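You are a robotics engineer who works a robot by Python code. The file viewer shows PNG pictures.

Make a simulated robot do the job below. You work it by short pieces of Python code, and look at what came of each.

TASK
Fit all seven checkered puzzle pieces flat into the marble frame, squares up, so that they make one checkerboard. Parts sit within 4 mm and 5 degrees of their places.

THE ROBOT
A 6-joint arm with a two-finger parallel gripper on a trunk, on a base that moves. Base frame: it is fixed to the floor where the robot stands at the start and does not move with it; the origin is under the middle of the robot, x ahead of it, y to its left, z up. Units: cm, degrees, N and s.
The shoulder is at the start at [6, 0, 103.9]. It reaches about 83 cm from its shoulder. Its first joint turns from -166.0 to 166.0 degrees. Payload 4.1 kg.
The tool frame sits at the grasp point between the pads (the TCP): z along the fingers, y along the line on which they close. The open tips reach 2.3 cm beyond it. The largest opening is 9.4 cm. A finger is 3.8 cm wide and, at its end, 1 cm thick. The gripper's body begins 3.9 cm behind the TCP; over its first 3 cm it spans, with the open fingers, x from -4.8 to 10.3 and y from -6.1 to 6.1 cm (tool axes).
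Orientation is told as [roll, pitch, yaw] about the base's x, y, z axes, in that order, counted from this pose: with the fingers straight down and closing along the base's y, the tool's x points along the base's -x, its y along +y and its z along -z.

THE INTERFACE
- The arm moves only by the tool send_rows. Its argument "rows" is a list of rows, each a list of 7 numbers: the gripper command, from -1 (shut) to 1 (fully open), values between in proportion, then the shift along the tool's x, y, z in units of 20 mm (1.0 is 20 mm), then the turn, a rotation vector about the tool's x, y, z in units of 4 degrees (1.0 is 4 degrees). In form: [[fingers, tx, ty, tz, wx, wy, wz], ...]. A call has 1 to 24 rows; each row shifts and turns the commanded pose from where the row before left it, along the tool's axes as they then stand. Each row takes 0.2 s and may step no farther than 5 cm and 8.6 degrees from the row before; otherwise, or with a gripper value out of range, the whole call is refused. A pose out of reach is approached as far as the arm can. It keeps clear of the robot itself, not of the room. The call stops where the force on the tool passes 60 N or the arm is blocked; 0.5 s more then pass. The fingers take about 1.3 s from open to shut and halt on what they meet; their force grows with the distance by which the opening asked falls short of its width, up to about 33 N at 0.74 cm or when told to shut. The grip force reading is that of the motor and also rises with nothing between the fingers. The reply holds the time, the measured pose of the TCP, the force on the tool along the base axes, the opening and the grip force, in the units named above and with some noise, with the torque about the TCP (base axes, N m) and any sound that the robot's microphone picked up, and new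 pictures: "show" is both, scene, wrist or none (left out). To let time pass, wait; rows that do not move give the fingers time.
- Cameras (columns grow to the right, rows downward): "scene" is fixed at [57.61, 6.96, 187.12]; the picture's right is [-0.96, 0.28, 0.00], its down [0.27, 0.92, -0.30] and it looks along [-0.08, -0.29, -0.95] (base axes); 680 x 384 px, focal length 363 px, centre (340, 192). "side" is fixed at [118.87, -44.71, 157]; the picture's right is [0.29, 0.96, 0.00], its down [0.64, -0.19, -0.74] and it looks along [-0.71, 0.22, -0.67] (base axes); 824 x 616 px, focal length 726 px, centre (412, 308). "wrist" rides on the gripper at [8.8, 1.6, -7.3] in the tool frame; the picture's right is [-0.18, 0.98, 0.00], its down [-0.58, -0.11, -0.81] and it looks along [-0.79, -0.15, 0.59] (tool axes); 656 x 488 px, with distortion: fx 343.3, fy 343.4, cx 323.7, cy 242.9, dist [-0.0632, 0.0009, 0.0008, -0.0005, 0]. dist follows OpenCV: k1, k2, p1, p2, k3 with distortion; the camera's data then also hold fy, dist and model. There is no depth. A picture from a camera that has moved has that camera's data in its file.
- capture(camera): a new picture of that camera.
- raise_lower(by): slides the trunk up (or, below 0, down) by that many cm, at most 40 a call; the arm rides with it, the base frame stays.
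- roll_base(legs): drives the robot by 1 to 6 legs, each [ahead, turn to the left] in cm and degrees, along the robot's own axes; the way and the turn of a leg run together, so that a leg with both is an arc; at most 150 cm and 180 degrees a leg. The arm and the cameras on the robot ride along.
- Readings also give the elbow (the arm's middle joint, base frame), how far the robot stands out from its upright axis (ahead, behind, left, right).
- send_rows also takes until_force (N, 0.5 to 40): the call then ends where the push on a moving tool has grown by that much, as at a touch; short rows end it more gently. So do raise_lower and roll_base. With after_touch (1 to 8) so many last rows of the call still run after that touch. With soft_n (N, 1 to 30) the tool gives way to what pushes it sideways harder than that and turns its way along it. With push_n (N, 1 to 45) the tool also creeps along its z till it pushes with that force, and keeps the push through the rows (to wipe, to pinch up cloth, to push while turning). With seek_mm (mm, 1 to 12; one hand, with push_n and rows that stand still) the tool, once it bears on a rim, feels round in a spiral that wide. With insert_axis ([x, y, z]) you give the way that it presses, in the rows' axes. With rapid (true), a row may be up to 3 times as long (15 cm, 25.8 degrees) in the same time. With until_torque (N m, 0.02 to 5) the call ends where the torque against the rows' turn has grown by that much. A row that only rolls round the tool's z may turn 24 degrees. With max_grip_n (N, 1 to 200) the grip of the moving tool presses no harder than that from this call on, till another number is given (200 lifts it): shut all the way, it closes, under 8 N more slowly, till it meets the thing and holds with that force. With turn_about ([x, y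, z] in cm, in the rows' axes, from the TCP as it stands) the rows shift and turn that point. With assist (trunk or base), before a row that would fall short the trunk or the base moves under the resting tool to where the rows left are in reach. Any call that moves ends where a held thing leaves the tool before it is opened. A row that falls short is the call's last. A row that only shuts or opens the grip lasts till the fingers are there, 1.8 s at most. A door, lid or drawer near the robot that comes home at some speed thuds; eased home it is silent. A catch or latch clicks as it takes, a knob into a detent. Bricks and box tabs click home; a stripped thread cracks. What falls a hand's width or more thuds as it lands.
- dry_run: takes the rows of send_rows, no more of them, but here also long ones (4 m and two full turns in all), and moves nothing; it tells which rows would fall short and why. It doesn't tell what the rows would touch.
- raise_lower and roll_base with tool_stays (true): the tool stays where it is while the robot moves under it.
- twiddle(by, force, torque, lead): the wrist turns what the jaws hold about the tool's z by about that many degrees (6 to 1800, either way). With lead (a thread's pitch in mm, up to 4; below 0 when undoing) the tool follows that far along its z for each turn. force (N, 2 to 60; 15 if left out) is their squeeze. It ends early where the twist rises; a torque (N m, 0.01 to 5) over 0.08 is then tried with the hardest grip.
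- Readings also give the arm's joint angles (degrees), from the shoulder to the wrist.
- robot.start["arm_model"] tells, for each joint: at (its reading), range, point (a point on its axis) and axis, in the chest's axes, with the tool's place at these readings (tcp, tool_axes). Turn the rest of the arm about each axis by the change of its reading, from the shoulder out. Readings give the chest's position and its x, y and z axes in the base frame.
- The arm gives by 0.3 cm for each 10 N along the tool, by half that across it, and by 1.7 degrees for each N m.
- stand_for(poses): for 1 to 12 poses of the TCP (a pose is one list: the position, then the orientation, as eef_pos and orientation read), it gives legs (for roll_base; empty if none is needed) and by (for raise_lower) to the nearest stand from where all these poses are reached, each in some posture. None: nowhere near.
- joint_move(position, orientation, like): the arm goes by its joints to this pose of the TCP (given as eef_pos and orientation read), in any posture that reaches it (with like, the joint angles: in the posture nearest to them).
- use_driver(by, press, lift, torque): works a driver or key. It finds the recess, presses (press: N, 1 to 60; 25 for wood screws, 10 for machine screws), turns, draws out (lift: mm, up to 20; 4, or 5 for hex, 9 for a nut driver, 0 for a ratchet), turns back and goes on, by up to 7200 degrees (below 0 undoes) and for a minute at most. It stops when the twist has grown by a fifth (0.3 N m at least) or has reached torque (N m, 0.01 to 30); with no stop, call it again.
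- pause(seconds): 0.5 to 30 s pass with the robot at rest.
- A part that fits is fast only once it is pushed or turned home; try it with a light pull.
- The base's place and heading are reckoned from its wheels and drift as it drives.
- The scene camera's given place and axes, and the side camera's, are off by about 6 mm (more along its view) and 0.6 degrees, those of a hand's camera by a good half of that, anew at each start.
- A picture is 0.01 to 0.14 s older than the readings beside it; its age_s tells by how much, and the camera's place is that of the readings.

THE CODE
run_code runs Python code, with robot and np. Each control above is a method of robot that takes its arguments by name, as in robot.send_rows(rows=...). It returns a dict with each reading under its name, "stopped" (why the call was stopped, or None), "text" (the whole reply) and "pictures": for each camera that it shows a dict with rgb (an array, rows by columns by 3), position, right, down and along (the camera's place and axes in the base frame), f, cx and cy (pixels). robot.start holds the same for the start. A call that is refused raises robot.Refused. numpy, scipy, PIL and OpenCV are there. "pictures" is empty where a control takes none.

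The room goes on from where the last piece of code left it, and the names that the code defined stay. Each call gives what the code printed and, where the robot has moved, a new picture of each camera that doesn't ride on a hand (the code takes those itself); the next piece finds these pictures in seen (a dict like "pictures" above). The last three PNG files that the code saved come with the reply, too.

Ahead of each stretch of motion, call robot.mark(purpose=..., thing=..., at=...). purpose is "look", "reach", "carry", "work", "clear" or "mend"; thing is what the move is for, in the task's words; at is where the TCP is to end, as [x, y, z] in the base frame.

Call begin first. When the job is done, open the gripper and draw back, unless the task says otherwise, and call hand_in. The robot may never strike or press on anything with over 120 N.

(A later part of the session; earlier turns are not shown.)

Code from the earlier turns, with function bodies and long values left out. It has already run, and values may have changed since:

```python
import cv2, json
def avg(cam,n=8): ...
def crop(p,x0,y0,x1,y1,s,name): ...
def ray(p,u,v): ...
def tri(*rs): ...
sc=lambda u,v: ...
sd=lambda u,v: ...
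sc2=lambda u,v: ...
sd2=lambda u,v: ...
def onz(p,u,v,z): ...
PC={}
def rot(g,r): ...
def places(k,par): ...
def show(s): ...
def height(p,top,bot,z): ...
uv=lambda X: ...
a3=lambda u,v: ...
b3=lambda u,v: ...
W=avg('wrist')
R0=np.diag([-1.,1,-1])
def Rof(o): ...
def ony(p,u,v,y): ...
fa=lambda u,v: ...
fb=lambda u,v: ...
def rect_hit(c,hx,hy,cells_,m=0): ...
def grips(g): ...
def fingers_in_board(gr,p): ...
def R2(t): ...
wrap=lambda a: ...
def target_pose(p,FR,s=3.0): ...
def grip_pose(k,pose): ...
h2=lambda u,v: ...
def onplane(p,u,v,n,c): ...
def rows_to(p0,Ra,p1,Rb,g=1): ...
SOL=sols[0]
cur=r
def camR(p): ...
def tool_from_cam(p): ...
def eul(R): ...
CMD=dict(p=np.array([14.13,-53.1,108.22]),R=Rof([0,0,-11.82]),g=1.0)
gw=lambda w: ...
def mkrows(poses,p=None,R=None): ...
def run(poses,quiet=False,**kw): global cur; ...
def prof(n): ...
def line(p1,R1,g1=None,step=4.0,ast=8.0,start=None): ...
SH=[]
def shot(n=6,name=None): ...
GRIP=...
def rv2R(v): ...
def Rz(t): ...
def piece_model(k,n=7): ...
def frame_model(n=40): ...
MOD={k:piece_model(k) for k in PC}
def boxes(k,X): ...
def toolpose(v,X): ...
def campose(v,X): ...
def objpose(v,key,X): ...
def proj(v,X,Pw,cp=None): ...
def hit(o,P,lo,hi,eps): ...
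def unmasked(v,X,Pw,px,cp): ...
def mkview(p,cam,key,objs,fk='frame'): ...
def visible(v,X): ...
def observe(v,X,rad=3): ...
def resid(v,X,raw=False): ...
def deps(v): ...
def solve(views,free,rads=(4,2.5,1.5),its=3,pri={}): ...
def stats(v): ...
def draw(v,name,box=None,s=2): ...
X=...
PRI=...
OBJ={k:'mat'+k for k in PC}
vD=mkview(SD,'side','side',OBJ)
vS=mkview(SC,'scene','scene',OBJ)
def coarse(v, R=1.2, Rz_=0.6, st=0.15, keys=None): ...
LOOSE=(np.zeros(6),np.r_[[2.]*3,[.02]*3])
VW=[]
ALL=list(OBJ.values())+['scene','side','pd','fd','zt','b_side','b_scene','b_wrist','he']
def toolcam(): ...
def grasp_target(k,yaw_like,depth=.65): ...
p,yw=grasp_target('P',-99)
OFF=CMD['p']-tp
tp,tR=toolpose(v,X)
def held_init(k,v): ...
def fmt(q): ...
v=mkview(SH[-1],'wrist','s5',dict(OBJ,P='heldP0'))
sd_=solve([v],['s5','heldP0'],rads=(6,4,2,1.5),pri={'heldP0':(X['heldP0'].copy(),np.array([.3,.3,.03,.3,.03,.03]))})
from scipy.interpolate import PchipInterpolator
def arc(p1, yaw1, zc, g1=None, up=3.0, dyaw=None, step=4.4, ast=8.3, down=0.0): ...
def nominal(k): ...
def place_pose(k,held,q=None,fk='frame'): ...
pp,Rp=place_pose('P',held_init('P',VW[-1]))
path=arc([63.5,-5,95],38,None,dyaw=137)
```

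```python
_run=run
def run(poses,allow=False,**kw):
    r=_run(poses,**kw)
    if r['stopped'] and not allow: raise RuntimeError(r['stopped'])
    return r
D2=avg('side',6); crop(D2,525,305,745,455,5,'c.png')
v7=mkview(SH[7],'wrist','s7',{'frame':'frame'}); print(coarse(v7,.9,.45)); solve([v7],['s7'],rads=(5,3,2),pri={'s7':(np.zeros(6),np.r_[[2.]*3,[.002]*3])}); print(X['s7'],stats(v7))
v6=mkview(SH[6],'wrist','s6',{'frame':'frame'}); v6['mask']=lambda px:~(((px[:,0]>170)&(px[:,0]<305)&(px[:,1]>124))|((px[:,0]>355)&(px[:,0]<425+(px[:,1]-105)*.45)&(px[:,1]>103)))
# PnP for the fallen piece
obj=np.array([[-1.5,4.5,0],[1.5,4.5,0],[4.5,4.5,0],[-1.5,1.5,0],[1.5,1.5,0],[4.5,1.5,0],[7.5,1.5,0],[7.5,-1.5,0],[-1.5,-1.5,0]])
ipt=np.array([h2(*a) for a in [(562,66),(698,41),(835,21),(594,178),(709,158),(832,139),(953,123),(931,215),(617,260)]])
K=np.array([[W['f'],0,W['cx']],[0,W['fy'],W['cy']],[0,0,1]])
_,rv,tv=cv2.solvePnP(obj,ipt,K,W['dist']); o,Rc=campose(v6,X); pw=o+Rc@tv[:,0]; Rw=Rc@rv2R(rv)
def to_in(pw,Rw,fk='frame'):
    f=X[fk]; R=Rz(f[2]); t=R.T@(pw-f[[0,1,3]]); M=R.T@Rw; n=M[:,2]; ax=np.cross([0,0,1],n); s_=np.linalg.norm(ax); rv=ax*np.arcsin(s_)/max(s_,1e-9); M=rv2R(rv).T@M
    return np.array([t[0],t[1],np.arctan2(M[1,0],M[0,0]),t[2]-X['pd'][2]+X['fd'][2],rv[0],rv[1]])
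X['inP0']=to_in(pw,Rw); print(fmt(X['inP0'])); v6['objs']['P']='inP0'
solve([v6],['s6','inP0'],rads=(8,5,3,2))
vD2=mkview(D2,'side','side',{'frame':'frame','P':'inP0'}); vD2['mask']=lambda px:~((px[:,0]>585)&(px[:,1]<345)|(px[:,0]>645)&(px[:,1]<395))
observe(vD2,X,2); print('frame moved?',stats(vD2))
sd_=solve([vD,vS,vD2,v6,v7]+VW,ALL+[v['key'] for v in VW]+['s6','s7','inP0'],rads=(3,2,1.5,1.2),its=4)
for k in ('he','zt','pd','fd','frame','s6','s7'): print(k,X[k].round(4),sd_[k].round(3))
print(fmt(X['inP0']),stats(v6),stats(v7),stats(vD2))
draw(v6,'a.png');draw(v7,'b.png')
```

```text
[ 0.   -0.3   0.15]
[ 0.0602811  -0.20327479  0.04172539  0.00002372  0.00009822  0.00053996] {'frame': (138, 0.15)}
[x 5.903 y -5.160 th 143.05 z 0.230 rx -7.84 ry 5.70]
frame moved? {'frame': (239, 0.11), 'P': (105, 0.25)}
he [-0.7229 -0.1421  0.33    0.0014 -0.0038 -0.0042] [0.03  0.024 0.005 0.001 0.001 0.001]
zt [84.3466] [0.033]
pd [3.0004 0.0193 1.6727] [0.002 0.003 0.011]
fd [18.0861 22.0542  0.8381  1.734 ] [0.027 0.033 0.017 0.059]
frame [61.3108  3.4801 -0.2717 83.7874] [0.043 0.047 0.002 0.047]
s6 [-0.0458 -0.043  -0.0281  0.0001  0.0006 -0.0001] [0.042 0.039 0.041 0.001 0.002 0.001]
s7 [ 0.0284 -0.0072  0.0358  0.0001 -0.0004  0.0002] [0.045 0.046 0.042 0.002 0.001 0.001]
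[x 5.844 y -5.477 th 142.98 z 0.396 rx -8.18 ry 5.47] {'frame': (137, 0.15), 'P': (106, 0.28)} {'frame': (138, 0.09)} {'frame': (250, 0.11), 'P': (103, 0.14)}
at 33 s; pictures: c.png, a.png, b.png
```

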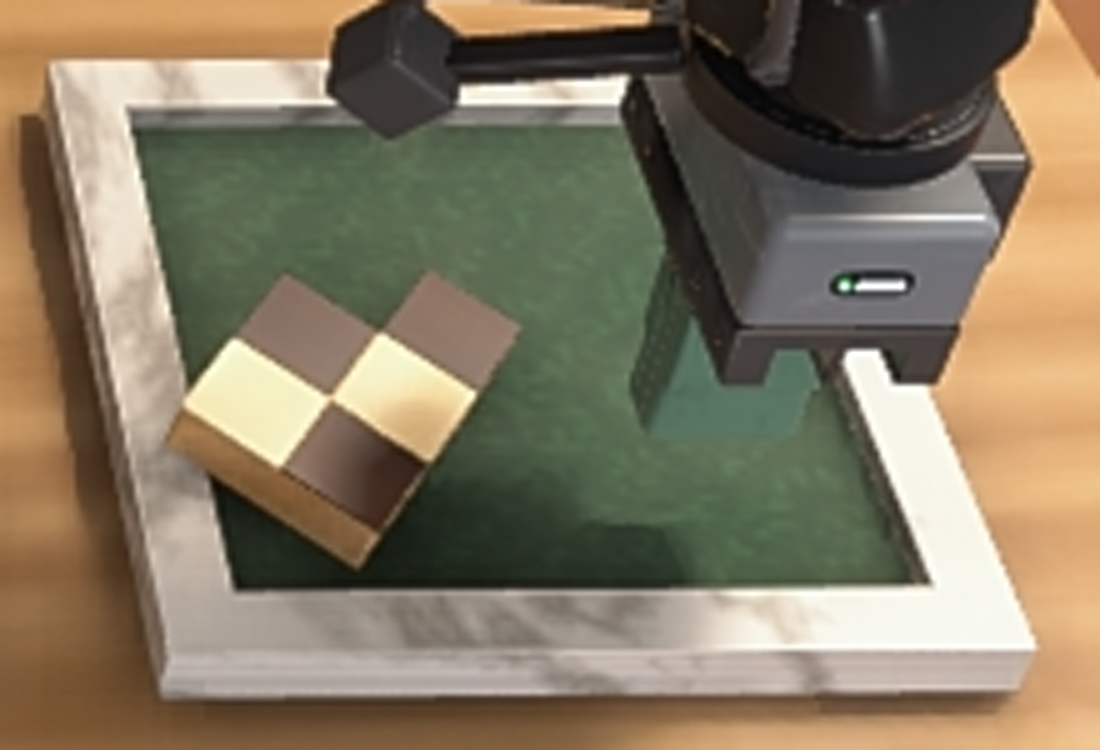

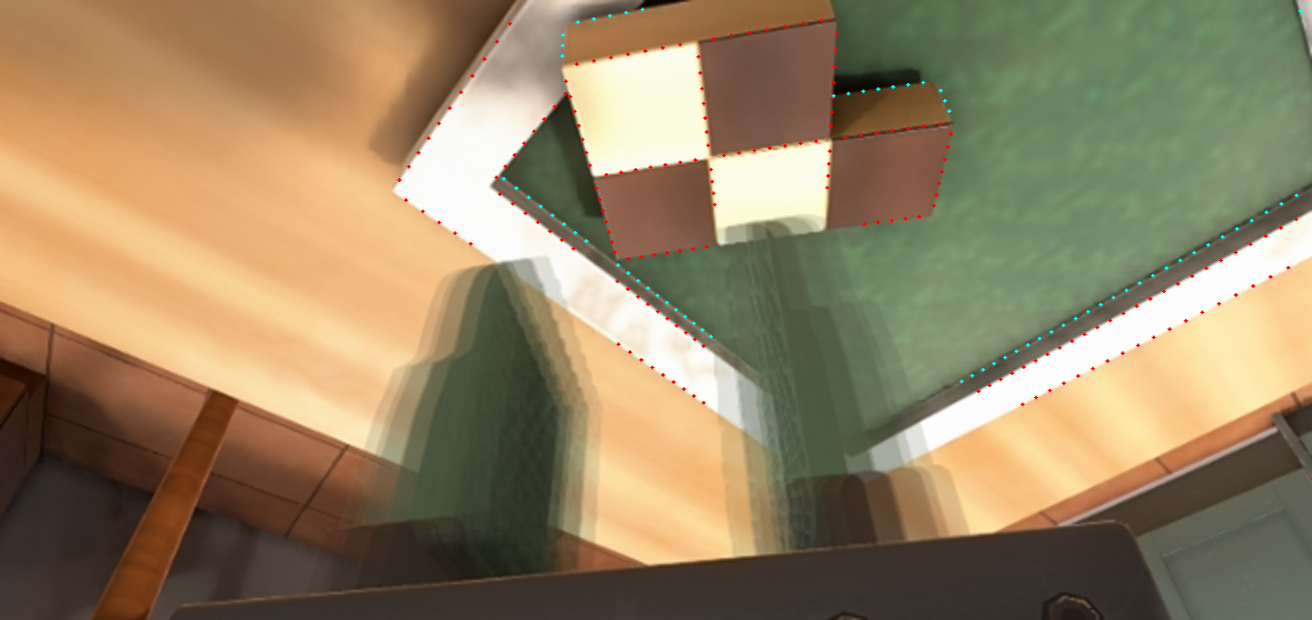

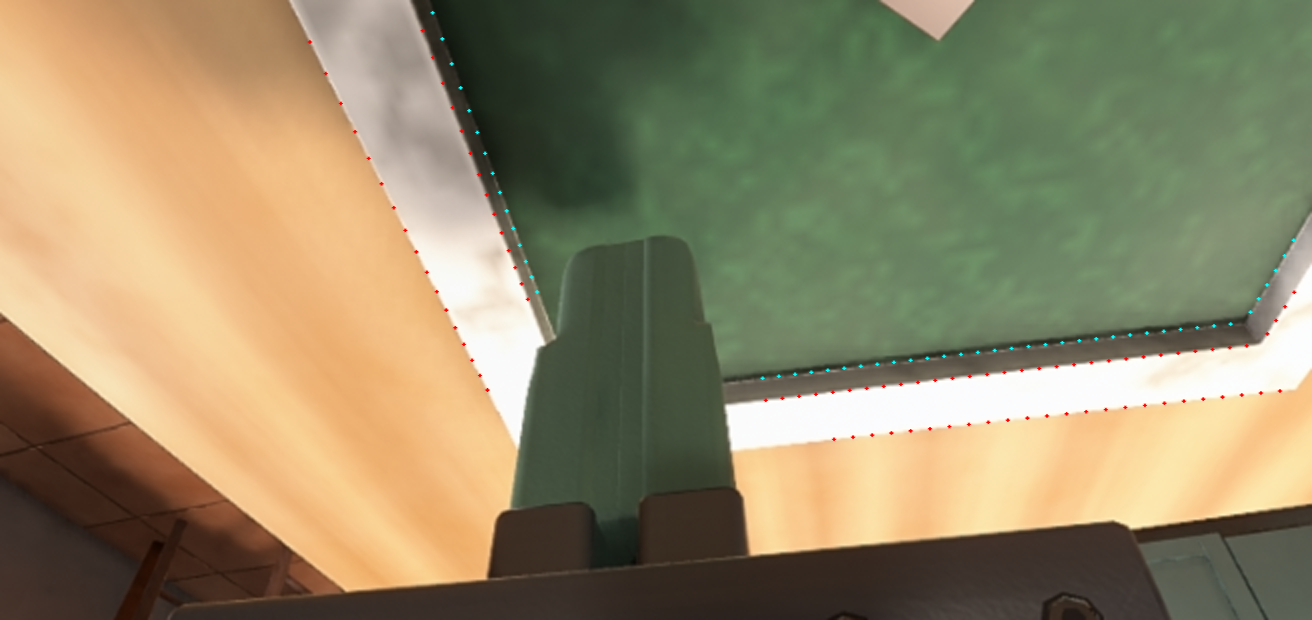

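```python
crop(SH[5],300,145,360,235,12,'a.png'); crop(SH[4],222,135,282,195,16,'b.png'); crop(SH[4],370,115,430,175,16,'c.png')
v5=v
# residuals by edge class, in cm outward / toward camera
import collections
acc=collections.defaultdict(list)
for v in VW[1:]+[v6]:
    observe(v,X,1.5); R_=resid(v,X,True); cp=campose(v,X)
    for k,o in v['obs'].items():
        if k=='frame': continue
        p,R=objpose(v,v['objs'][k],X); Pw=(o['A']@X['pd'])@R.T+p; N=MOD[k]['N'][o['idx']]; No=(N[:,:3]+N[:,3:])@R.T
        dpx=((proj(v,X,Pw+.01*No,cp)-proj(v,X,Pw,cp))*o['n']).sum(1)*100; fac=((cp[0]-Pw)*No).sum(1)>0
        cell=np.round(o['A'][:,:2,0]-.2*(N[:,:2]+N[:,3:5])).astype(int)
        for e,d,t,f_,c in zip(R_[k],dpx,MOD[k]['ty'][o['idx']],fac,cell):
            if abs(d)>10: acc[(t,bool(f_),PC[k]['col'][PC[k]['g'].index(tuple(c))])].append(-e/d)
for k in sorted(acc): print(k,len(acc[k]),np.round(np.percentile(acc[k],[25,50,75]),3))
```

```text
(np.str_('bot'), True, 0) 143 [-0.014 -0.008  0.002]
(np.str_('bot'), True, 1) 117 [-0.008 -0.002  0.005]
(np.str_('int'), False, 0) 42 [-0.013 -0.006 -0.003]
(np.str_('int'), False, 1) 53 [-0.006  0.003  0.009]
(np.str_('int'), True, 0) 100 [-0.014 -0.008  0.004]
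(np.str_('int'), True, 1) 84 [-0.008  0.001  0.011]
(np.str_('top'), False, 0) 185 [-0.015 -0.004  0.012]
(np.str_('top'), False, 1) 151 [-0.005  0.002  0.008]
(np.str_('top'), True, 0) 163 [0.007 0.023 0.04 ]
(np.str_('top'), True, 1) 134 [-0.01  -0.003  0.003]
(np.str_('ver'), False, 0) 42 [-0.044 -0.041 -0.034]
(np.str_('ver'), False, 1) 20 [-0.042 -0.034 -0.009]
(np.str_('ver'), True, 0) 23 [-0.044 -0.03  -0.026]
(np.str_('ver'), True, 1) 31 [-0.043 -0.023 -0.007]
at 33 s; pictures: a.png, b.png, c.png
```

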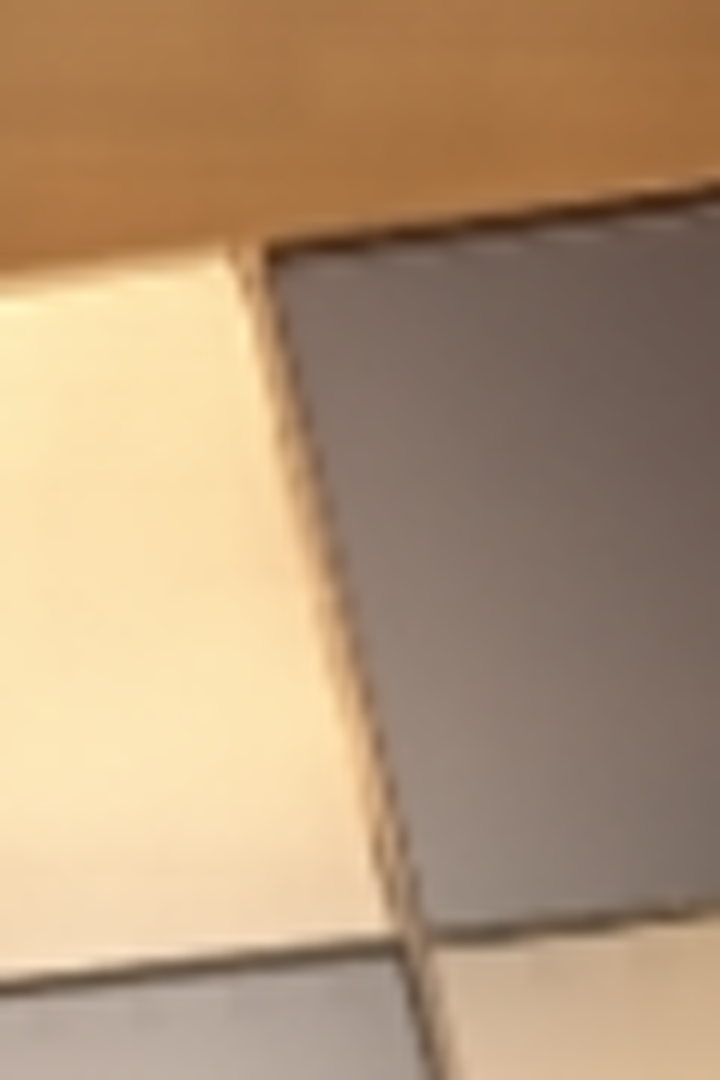

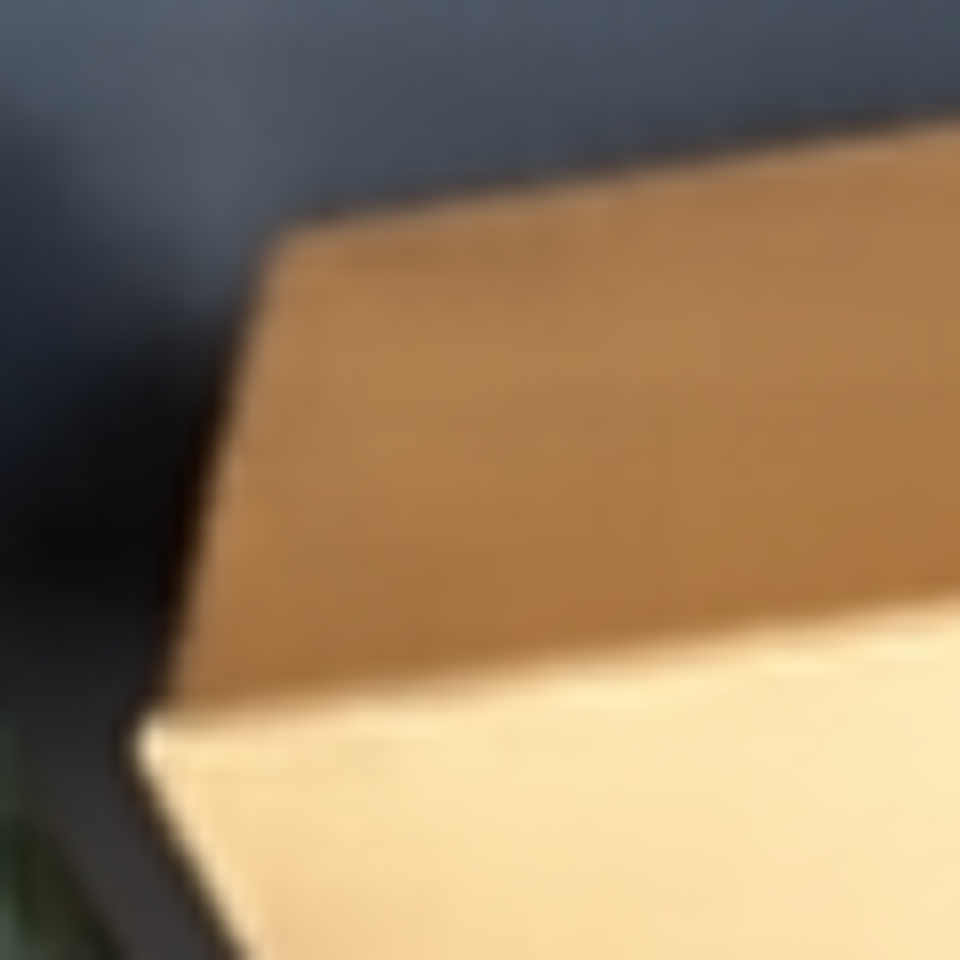

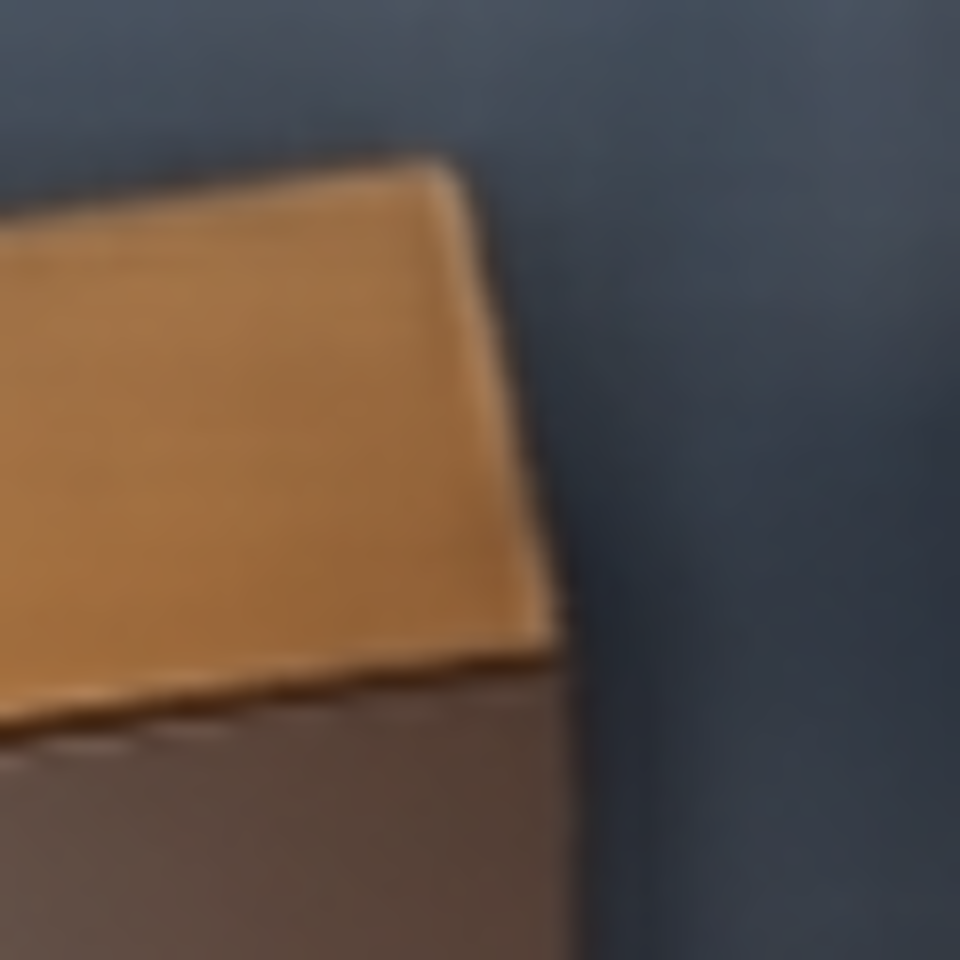

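```python
_observe=observe
def observe(v,X,rad=3):
    _observe(v,X,rad); cp=campose(v,X)
    for k,o in v['obs'].items():
        p,R=objpose(v,v['objs'][k],X); M=MOD[k]; Pw=(o['A']@X[M['dk']])@R.T+p; N=M['N'][o['idx']]; n1=N[:,:3]; fac=((cp[0]-Pw)*(n1@R.T)).sum(1)>0; ty=M['ty'][o['idx']]
        B=np.zeros((len(ty),3,10))
        if k=='frame':
            B[:,:,6]=-n1*((ty=='fit')&fac)[:,None]; B[:,:,7]=-n1*((ty=='fit')&~fac)[:,None]; B[:,:,8]=-n1*((ty=='fot')&fac)[:,None]; B[:,2,9]=-1.*(np.isin(ty,('fit','fot'))&~fac)
        elif len(ty):
            cell=np.round(o['A'][:,:2,0]-.2*(N[:,:2]+N[:,3:5])).astype(int); col=np.array([PC[k]['col'][PC[k]['g'].index(tuple(c))] for c in cell])
            B[:,2,0]=-1.*((ty=='top')&fac&(col==0)); B[:,2,1]=-1.*((ty=='top')&fac&(col==1))
            B[:,:,2]=-(N[:,:3]+N[:,3:])*(ty=='ver')[:,None]
            B[:,:,3]=n1*((ty=='int')*np.where(col==0,1,-1))[:,None]
            fardark=np.where(fac,col==0,col==1); B[:,2,4]=-1.*((ty=='int')&fardark); B[:,2,5]=-1.*((ty=='int')&~fardark)
            if v['cam']=='wrist':
                sc_=343/np.linalg.norm(cp[0]-Pw,axis=1); o['sg']=np.sqrt(o['sg']**2+(sc_*np.where(ty=='int',.012,.004))**2)
        o['B']=B
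def resid(v,X,raw=False):
    cp=campose(v,X); out={}
    for k,o in v['obs'].items():
        p,R=objpose(v,v['objs'][k],X); px=proj(v,X,(o['A']@X[MOD[k]['dk']]+o['B']@X['pe'])@R.T+p,cp)
        e=((px-o['q'])*o['n']).sum(1)-X['b_'+v['cam']][0]*o['br']; out[k]=e if raw else e/o['sg']*v.get('wt',1)
    return out if raw else (np.concatenate(list(out.values())) if out else np.zeros(0))
_deps=deps
deps=lambda v:_deps(v)|{'pe'}
X['pe']=np.zeros(10); PRI['pe']=(np.zeros(10),np.ones(10)*.04)
VW+= [v6,v7]; ALL+=['pe']
sd_=solve([vD,vS,vD2]+VW,ALL+[v['key'] for v in VW]+['inP0','K'],rads=(1.5,1.2),its=4)
for k in ('he','K','zt','pd','pe','fd','frame','b_wrist'): print(k,X[k].round(4),sd_[k].round(3))
for v in VW: print(X[v['key']].round(3),stats(v))
sd_=solve([v5],['s5','heldP0'],rads=(2,1.5),pri={'heldP0':(X['heldP0'].copy(),np.array([.3,.3,.03,.3,.03,.03]))})
print(fmt(X['heldP0']),stats(v5)); print(fmt(X['inP0']))
hP=np.array([3.85,-1.5,np.pi/2,-1.55,0,0])
pg,Rg=place_pose('P',hP,X['inP0']); print(pg,eul(Rg))
def finger_low(p,R,w):
    f=X['frame']; out=[]
    for sg in (-1,1):
        for x in (-1.9,1.9):
            for y in (w/2,w/2+1): out.append(Rz(f[2]).T@(p+R@np.array([x,sg*y,2.3])-f[[0,1,3]]))
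    return np.round(out,2)
print(finger_low(pg,Rg,7.2))
```

```text
he [-0.7291 -0.1467  0.33    0.0007 -0.003  -0.004 ] [0.037 0.025 0.005 0.001 0.002 0.002]
K [-0.4034  0.1526 -0.6882] [0.531 0.494 0.74 ]
zt [84.397] [0.041]
pd [3.0008 0.0261 1.7092] [0.002 0.004 0.014]
pe [ 0.0613  0.0255  0.0245 -0.0151  0.0239 -0.0036  0.0248  0.0206  0.0116 -0.0117] [0.013 0.012 0.006 0.004 0.009 0.01  0.023 0.028 0.027 0.022]
fd [18.0499 22.0691  0.8088  1.7248] [0.053 0.05  0.032 0.068]
frame [61.3113  3.4804 -0.2723 83.8075] [0.044 0.048 0.002 0.055]
b_wrist [0.1132] [0.051]
[ 0.019  0.05   0.014  0.    -0.001  0.001] {'Ya': (142, 0.09), 'W': (155, 0.07), 'Fa': (19, 0.32), 'Fb': (80, 0.11), 'Yb': (24, 0.27)}
[ 0.027 -0.038  0.012 -0.    -0.    -0.   ] {'Ya': (92, 0.07), 'W': (134, 0.1), 'Fa': (107, 0.13), 'Fb': (121, 0.08), 'Yb': (85, 0.05)}
[-0.061  0.012 -0.002  0.     0.    -0.   ] {'Ya': (55, 0.15), 'S': (22, 0.17), 'W': (69, 0.12), 'Fa': (113, 0.15), 'Fb': (128, 0.12), 'Yb': (134, 0.06), 'P': (113, 0.09)}
[ 0.036  0.021  0.014  0.001 -0.     0.   ] {'S': (33, 0.27), 'Fa': (64, 0.11), 'Yb': (116, 0.33), 'P': (108, 0.17)}
[-0.005  0.003 -0.045  0.     0.     0.   ] {'S': (4, 0.33), 'Fa': (53, 0.11), 'Yb': (7, 0.13), 'P': (106, 0.22)}
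[-0.047 -0.041 -0.036 -0.     0.    -0.   ] {'frame': (134, 0.1), 'P': (106, 0.17)}
[ 0.032 -0.011  0.037  0.    -0.001  0.   ] {'frame': (138, 0.09)}
[x 3.936 y -1.555 th 90.05 z -1.737 rx 0.62 ry -0.31] {'S': (5, 0.43), 'Fa': (72, 0.15), 'Yb': (4, 0.11), 'P': (90, 0.13)}
[x 5.857 y -5.489 th 142.82 z 0.339 rx -8.17 ry 6.03]
[61.76610102 -4.3110831  87.24847423] [-0.13510836 10.15820691 37.20846402]
[[  6.29  -8.39   0.85]
 [  7.09  -9.     0.85]
 [  4.03 -11.37   1.52]
 [  4.83 -11.98   1.52]
 [  0.55  -4.04   0.83]
 [ -0.24  -3.44   0.83]
 [ -1.71  -7.02   1.5 ]
 [ -2.5   -6.42   1.5 ]]
at 33 s; pictures: none, as the robot has not moved
```

```python
robot.mark(purpose='mend',thing='P-shaped checkered puzzle piece',at=pg.round(1).tolist())
run(line(pg-2.4*Rg[:,2],Rg,gw(7.4),step=3,ast=6))
def look(objs,free=(),name=None,rads=(6,3,2,1.5),pri={},n=6):
    p=shot(n); v=mkview(p,'wrist','s%d'%(len(SH)-1),objs); p['v']=v
    v['sd']=solve([v],[v['key']]+list(free),rads=rads,pri=pri); tp,tR=toolpose(v,X)
    print('   fit tool',tp.round(3),eul(tR).round(2),'-cmd',(tp-CMD['p']).round(3),stats(v))
    for k in free: print('   ',k,fmt(X[k]) if len(X[k])==6 else X[k].round(3))
    if name: draw(v,name)
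    return v
SG6=np.array([.1,.1,.02,.1,.02,.02])
v=look({'frame':'frame','P':'inP0'},['inP0'],'a.png',pri={'inP0':(X['inP0'].copy(),SG6)})
pg,Rg=place_pose('P',hP,X['inP0']); print(pg,eul(Rg))
```

```text
cmd [62.1  -4.05 89.61] [-0.14 10.16 37.21] | eef [62.09, -3.92, 89.72] [-0.3, 10.1, 37.3] F [0.2, -0.4, 0.0] M [0.03, -0.03, -0.02] w 7.36 0.0 q [-26.1, 49.4, 0.0, 71.7, -4.6, 68.1, -20.9] chest [3.51, -14.95, 103.78]
    ["joints allow a turn about the tool's z of: [190.0, -150.0]"]
shot 8 cam-tool [61.91 -3.94 89.7 ] [-0.41 10.19 37.32]
   fit tool [61.912 -3.942 89.695] [-0.33 10.18 37.33] -cmd [-0.188  0.108  0.084] {'frame': (75, 0.08), 'P': (113, 0.17)}
    inP0 [x 5.854 y -5.498 th 142.90 z 0.346 rx -8.05 ry 6.19]
[61.76649894 -4.32903792 87.26022496] [ 0.08351972 10.15267733 37.3012928 ]
at 35 s; pictures: scene, side, a.png
```

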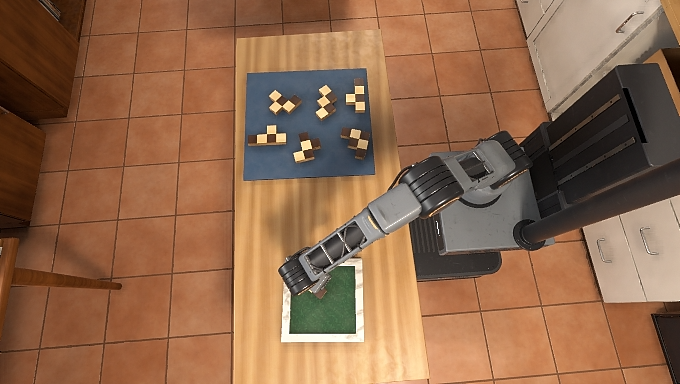

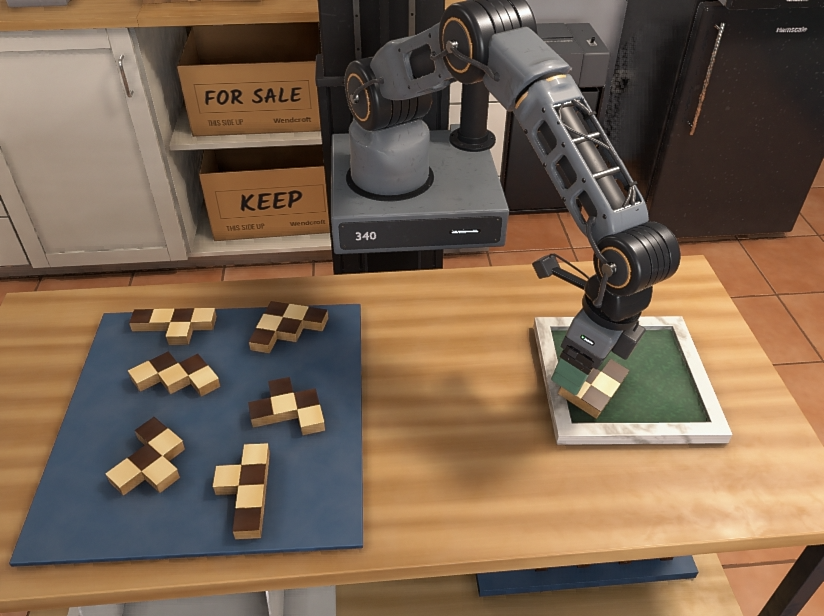

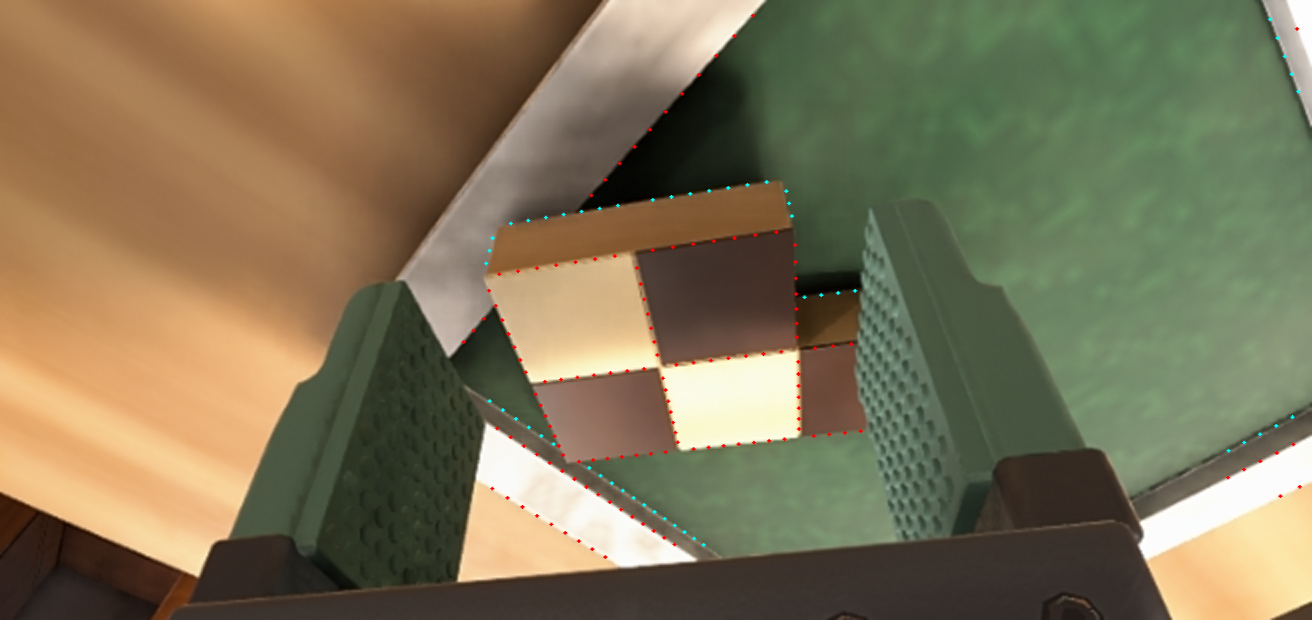

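```python
run(line(pg+[0.05,-0.05,-0.05],Rg,step=1.3))
run([(CMD['p'],CMD['R'],-1)],max_grip_n=200)
SGH=np.array([.3,.15,.02,.3,.04,.06])
X['heldP1']=hP.copy()
v=look({'frame':'frame','P':'heldP1'},['heldP1'],'a.png',pri={'heldP1':(hP.copy(),SGH)},n=2)
run(line(CMD['p']+[0,0,.45],CMD['R'])); print(cur['t'])
v=look({'frame':'frame','P':'heldP1'},['heldP1'],'b.png',pri={'heldP1':(hP.copy(),SGH)},n=1)
cur=robot.pause(seconds=2); print(cur['t'],cur['grip_width'],cur['grasp_force'],cur.get('mean force'),cur['stopped'])
v=look({'frame':'frame','P':'heldP1'},['heldP1'],'c.png',pri={'heldP1':(hP.copy(),SGH)},n=1)
```

```text
cmd [61.82 -4.38 87.21] [ 0.08 10.15 37.3 ] | eef [61.67, -4.57, 87.1] [0.0, 10.3, 37.4] F [-0.4, 0.5, -0.1] M [0.01, 0.0, 0.01] w 7.36 0.1 q [-25.6, 51.4, 0.0, 72.7, -4.5, 65.5, -21.4] chest [3.52, -14.95, 103.79]
    ["joints allow a turn about the tool's z of: [190.0, -150.0]"]
cmd [61.82 -4.38 87.21] [ 0.08 10.15 37.3 ] | eef [61.71, -4.55, 87.11] [0.0, 10.3, 37.4] F [0.3, -0.4, 0.0] M [0.02, 0.02, 0.04] w 5.88 33.3 q [-25.6, 51.5, 0.0, 72.6, -4.5, 65.6, -21.4] chest [3.53, -14.95, 103.78]
    ['mean force: [-0.07, -0.25, 0.2]', "joints allow a turn about the tool's z of: [190.0, -150.0]"]
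shot 9 cam-tool [61.57 -4.36 87.2 ] [ 0.12 10.42 37.36]
   fit tool [61.68  -4.457 87.206] [ 0.05 10.34 37.38] -cmd [-0.137 -0.078 -0.004] {'frame': (27, 0.1), 'P': (84, 0.19)}
    heldP1 [x 3.981 y -1.503 th 89.97 z -1.426 rx -0.24 ry -0.42]
cmd [61.82 -4.38 87.66] [ 0.08 10.15 37.3 ] | eef [61.87, -4.46, 87.61] [0.0, 10.3, 37.4] F [-0.4, 0.2, -0.2] M [-0.02, 0.02, 0.02] w 5.88 32.9 q [-25.6, 51.1, 0.0, 72.6, -4.5, 66.0, -21.4] chest [3.52, -14.95, 103.78]
    ["joints allow a turn about the tool's z of: [190.0, -150.0]"]
37.7
shot 10 cam-tool [61.69 -4.34 87.6 ] [-0.08 10.46 37.29]
   fit tool [61.723 -4.444 87.573] [-0.03 10.41 37.35] -cmd [-0.094 -0.065 -0.087] {'frame': (30, 0.12), 'P': (83, 0.23)}
    heldP1 [x 3.976 y -1.503 th 89.94 z -1.419 rx -0.28 ry -0.44]
39.7 5.88 32.8 [-0.07, 0.1, -0.72] None
shot 11 cam-tool [61.69 -4.34 87.58] [-0.07 10.5  37.29]
   fit tool [61.731 -4.445 87.556] [-0.02 10.48 37.35] -cmd [-0.086 -0.066 -0.104] {'frame': (31, 0.15), 'P': (84, 0.23)}
    heldP1 [x 3.974 y -1.502 th 89.95 z -1.416 rx -0.28 ry -0.42]
at 40 s; pictures: scene, side, a.png, b.png, c.png
```

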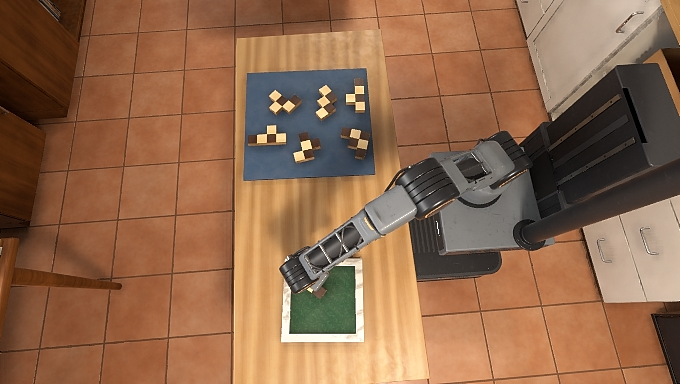

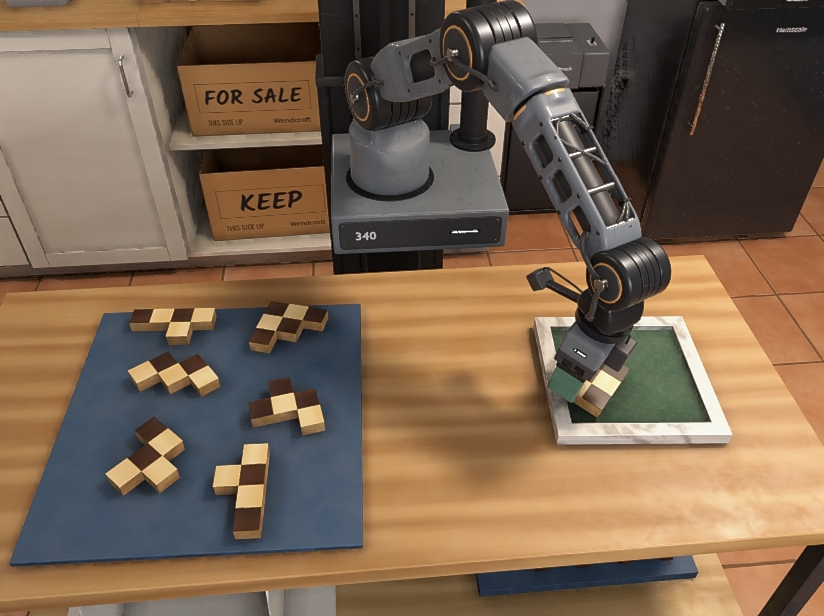

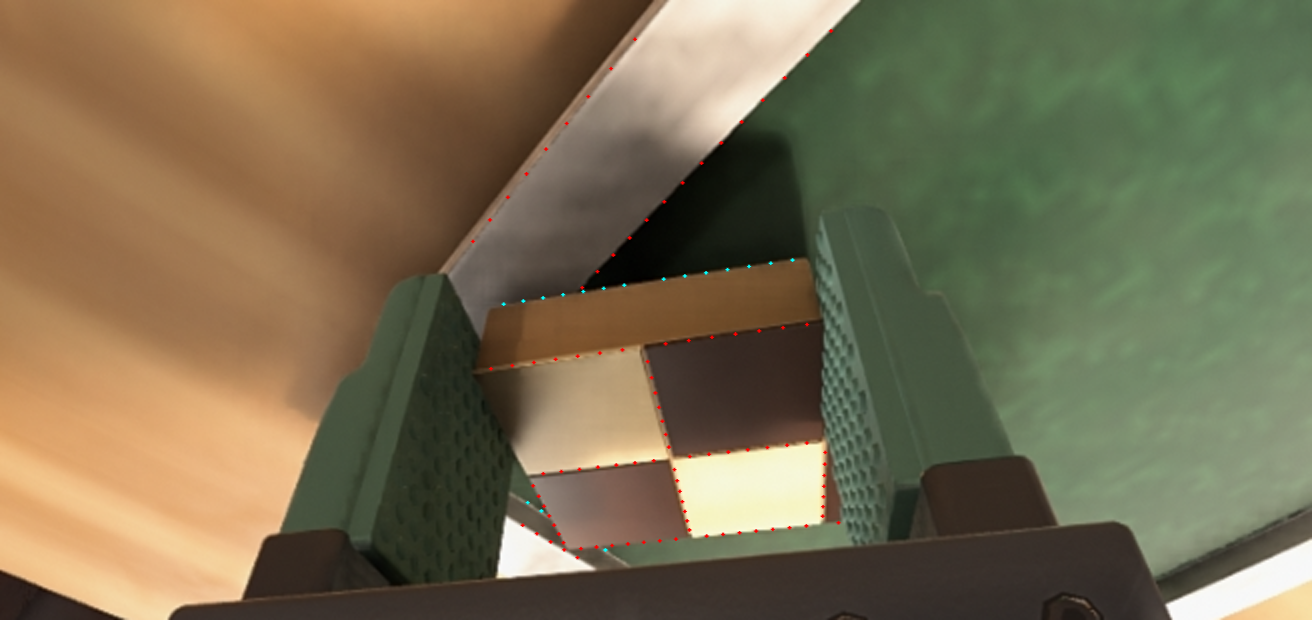

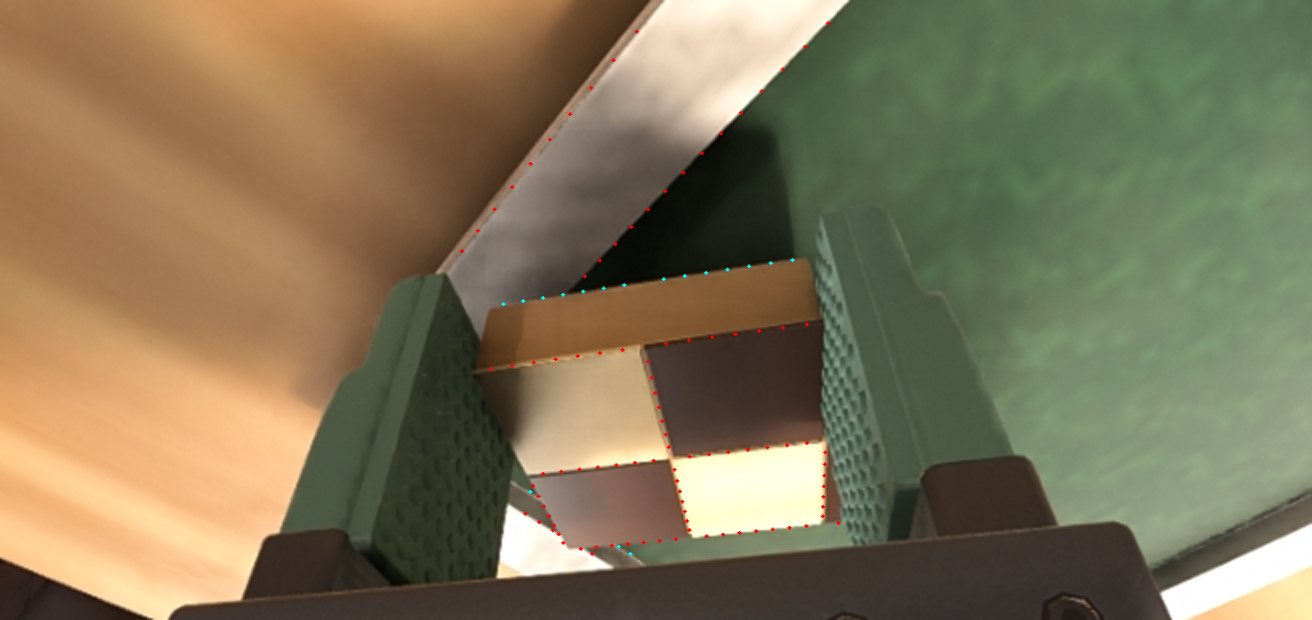

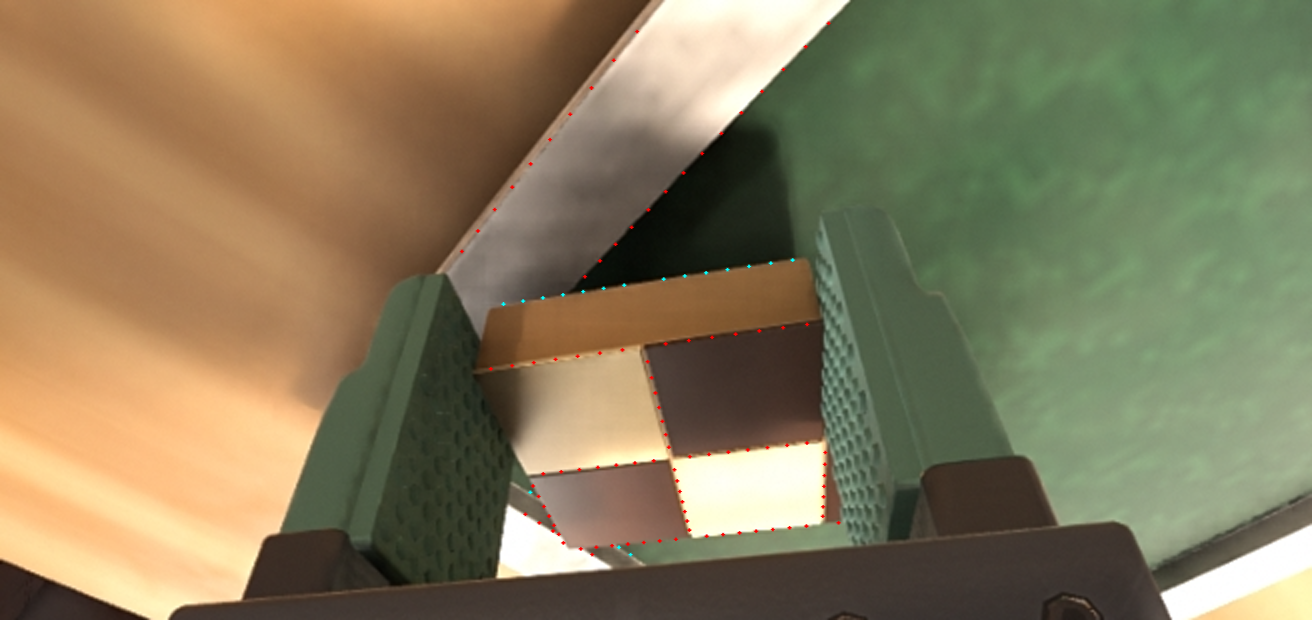

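```python
def rel(k,v,hk,pr=True):
    q=to_in(*objpose(v,hk,X),fk=v['fk']); n=nominal(k); c=np.r_[np.mean(PC[k]['g'],0)*3,0]
    d=q[[0,1,3]]+rv2R([q[4],q[5],0])@Rz(q[2])@c-n[[0,1,3]]-Rz(n[2])@c
    out=np.array([d[0],d[1],np.radians(wrap(np.degrees(q[2]-n[2]))),d[2],q[4],q[5]])
    if pr: print('    %s off place'%k,fmt(out))
    return out
def goal(k,dx=0,dy=0,dz=0,dth=0):
    n=nominal(k); c=np.mean(PC[k]['g'],0)*3; th=n[2]+np.radians(dth); o=n[:2]+R2(n[2])@c-R2(th)@c+[dx,dy]; return np.array([o[0],o[1],th,dz,0,0])
hh=X['heldP1'].copy(); hh[4:]*=.5
pp,Rp=place_pose('P',hh,goal('P',-.4,-.4,1.25)); print(pp,eul(Rp))
robot.mark(purpose='carry',thing='P-shaped checkered puzzle piece',at=place_pose('P',hh)[0].round(1).tolist())
run(line(pp,Rp,step=2.5,ast=6))
v=look({'frame':'frame','P':'heldP1'},['heldP1'],'a.png',pri={'heldP1':(hh,SGH)}); rel('P',v,'heldP1')
```

```text
[67.55128355  4.98713059 87.39204239] [ 0.14011105  0.20895529 74.44760235]
cmd [67.55  4.99 87.39] [ 0.14  0.21 74.45] | eef [67.49, 4.91, 87.28] [0.0, 0.2, 74.6] F [-0.5, 0.9, -0.4] M [-0.03, 0.0, 0.0] w 5.88 32.9 q [-31.8, 62.9, 0.0, 50.3, -0.1, 66.9, -54.6] chest [3.54, -14.94, 103.78]
    ["joints allow a turn about the tool's z of: [220.0, -110.0]"]
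shot 12 cam-tool [67.27  5.06 87.19] [-0.02  0.14 74.54]
   fit tool [67.347  4.987 87.227] [-0.02  0.17 74.57] -cmd [-0.204  0.    -0.165] {'frame': (64, 0.13), 'P': (85, 0.16)}
    heldP1 [x 4.022 y -1.508 th 90.29 z -1.450 rx -0.19 ry -0.35]
    P off place [x -0.585 y -0.422 th 0.47 z 1.044 rx 0.18 ry -0.21]
at 42 s; pictures: scene, side, a.png
```

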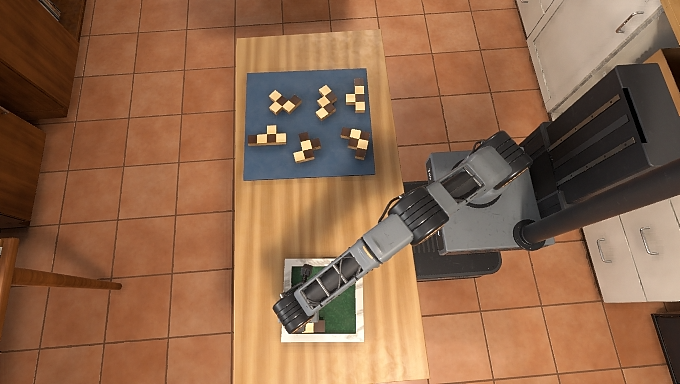

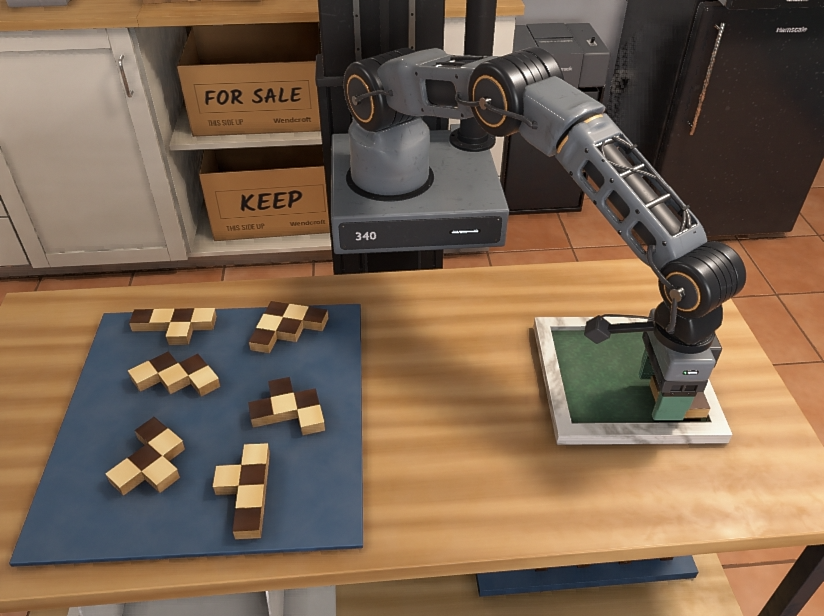

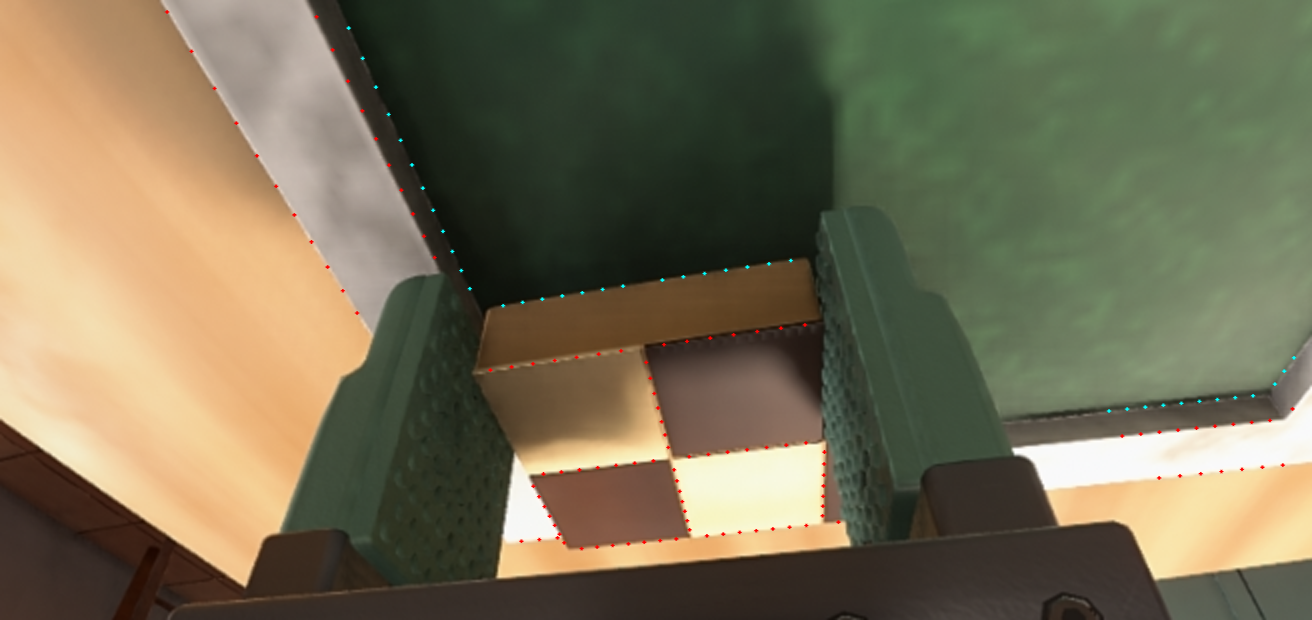

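```python
SGH=np.array([.15,.02,np.radians(.1),.1,np.radians(.15),np.radians(.4)])
HV=[SH[i]['v'] for i in (9,10,11,12)]
hp=np.array([3.98,-1.5,np.pi/2,-1.45,0,0])
solve(HV,['heldP1']+[u['key'] for u in HV],rads=(1.5,),pri={'heldP1':(hp,SGH)}); print(fmt(X['heldP1'])); e=rel('P',v,'heldP1')
def nudge(k,v,hk,dx,dy,dz,dth=0,gain=1,level=False):
    # commanded pose that should bring the held piece to the given offsets from its place
    e=rel(k,v,hk,False); f=X['frame']; c=np.r_[np.mean(PC[k]['g'],0)*3,0]; po,Ro=objpose(v,hk,X); cw=po+Ro@c; tp,tR=toolpose(v,X)
    d=Rz(f[2])@np.array([0 if dx is None else dx-e[0],0 if dy is None else dy-e[1],0 if dz is None else dz-e[3]])*gain
    rv=np.array([0,0,0 if dth is None else np.radians(dth)-e[2]])
    if level: rv=rv-Rz(f[2])@np.array([e[4],e[5],0])
    dR=rv2R(rv*gain); return CMD['p']+d+(dR-np.eye(3))@(tp-cw),dR@CMD['R']
p,R=nudge('P',v,'heldP1',-.25,-.22,.28)
run(line(p,R,step=.4),until_force=4)
v=look({'frame':'frame','P':'heldP1'},[],'a.png'); rel('P',v,'heldP1');
```

```text
[x 3.985 y -1.504 th 90.05 z -1.427 rx -0.15 ry -0.27]
    P off place [x -0.595 y -0.449 th 0.22 z 1.072 rx 0.09 ry -0.17]
cmd [67.93  5.12 86.6 ] [ 0.14  0.21 74.23] | eef [67.78, 5.05, 86.55] [0.1, 0.2, 74.5] F [0.0, 0.7, -0.1] M [-0.05, 0.01, 0.0] w 5.88 33.1 q [-31.7, 64.6, 0.0, 48.2, 0.0, 67.3, -54.6] chest [3.54, -14.95, 103.78]
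    ["joints allow a turn about the tool's z of: [220.0, -110.0]"]
shot 13 cam-tool [67.62  5.12 86.57] [-0.01  0.12 74.46]
   fit tool [67.73   5.049 86.561] [ 0.01  0.18 74.5 ] -cmd [-0.204 -0.066 -0.04 ] {'frame': (73, 0.07), 'P': (80, 0.28)}
    P off place [x -0.241 y -0.287 th 0.15 z 0.406 rx 0.09 ry -0.14]
at 43 s; pictures: scene, side, a.png
```

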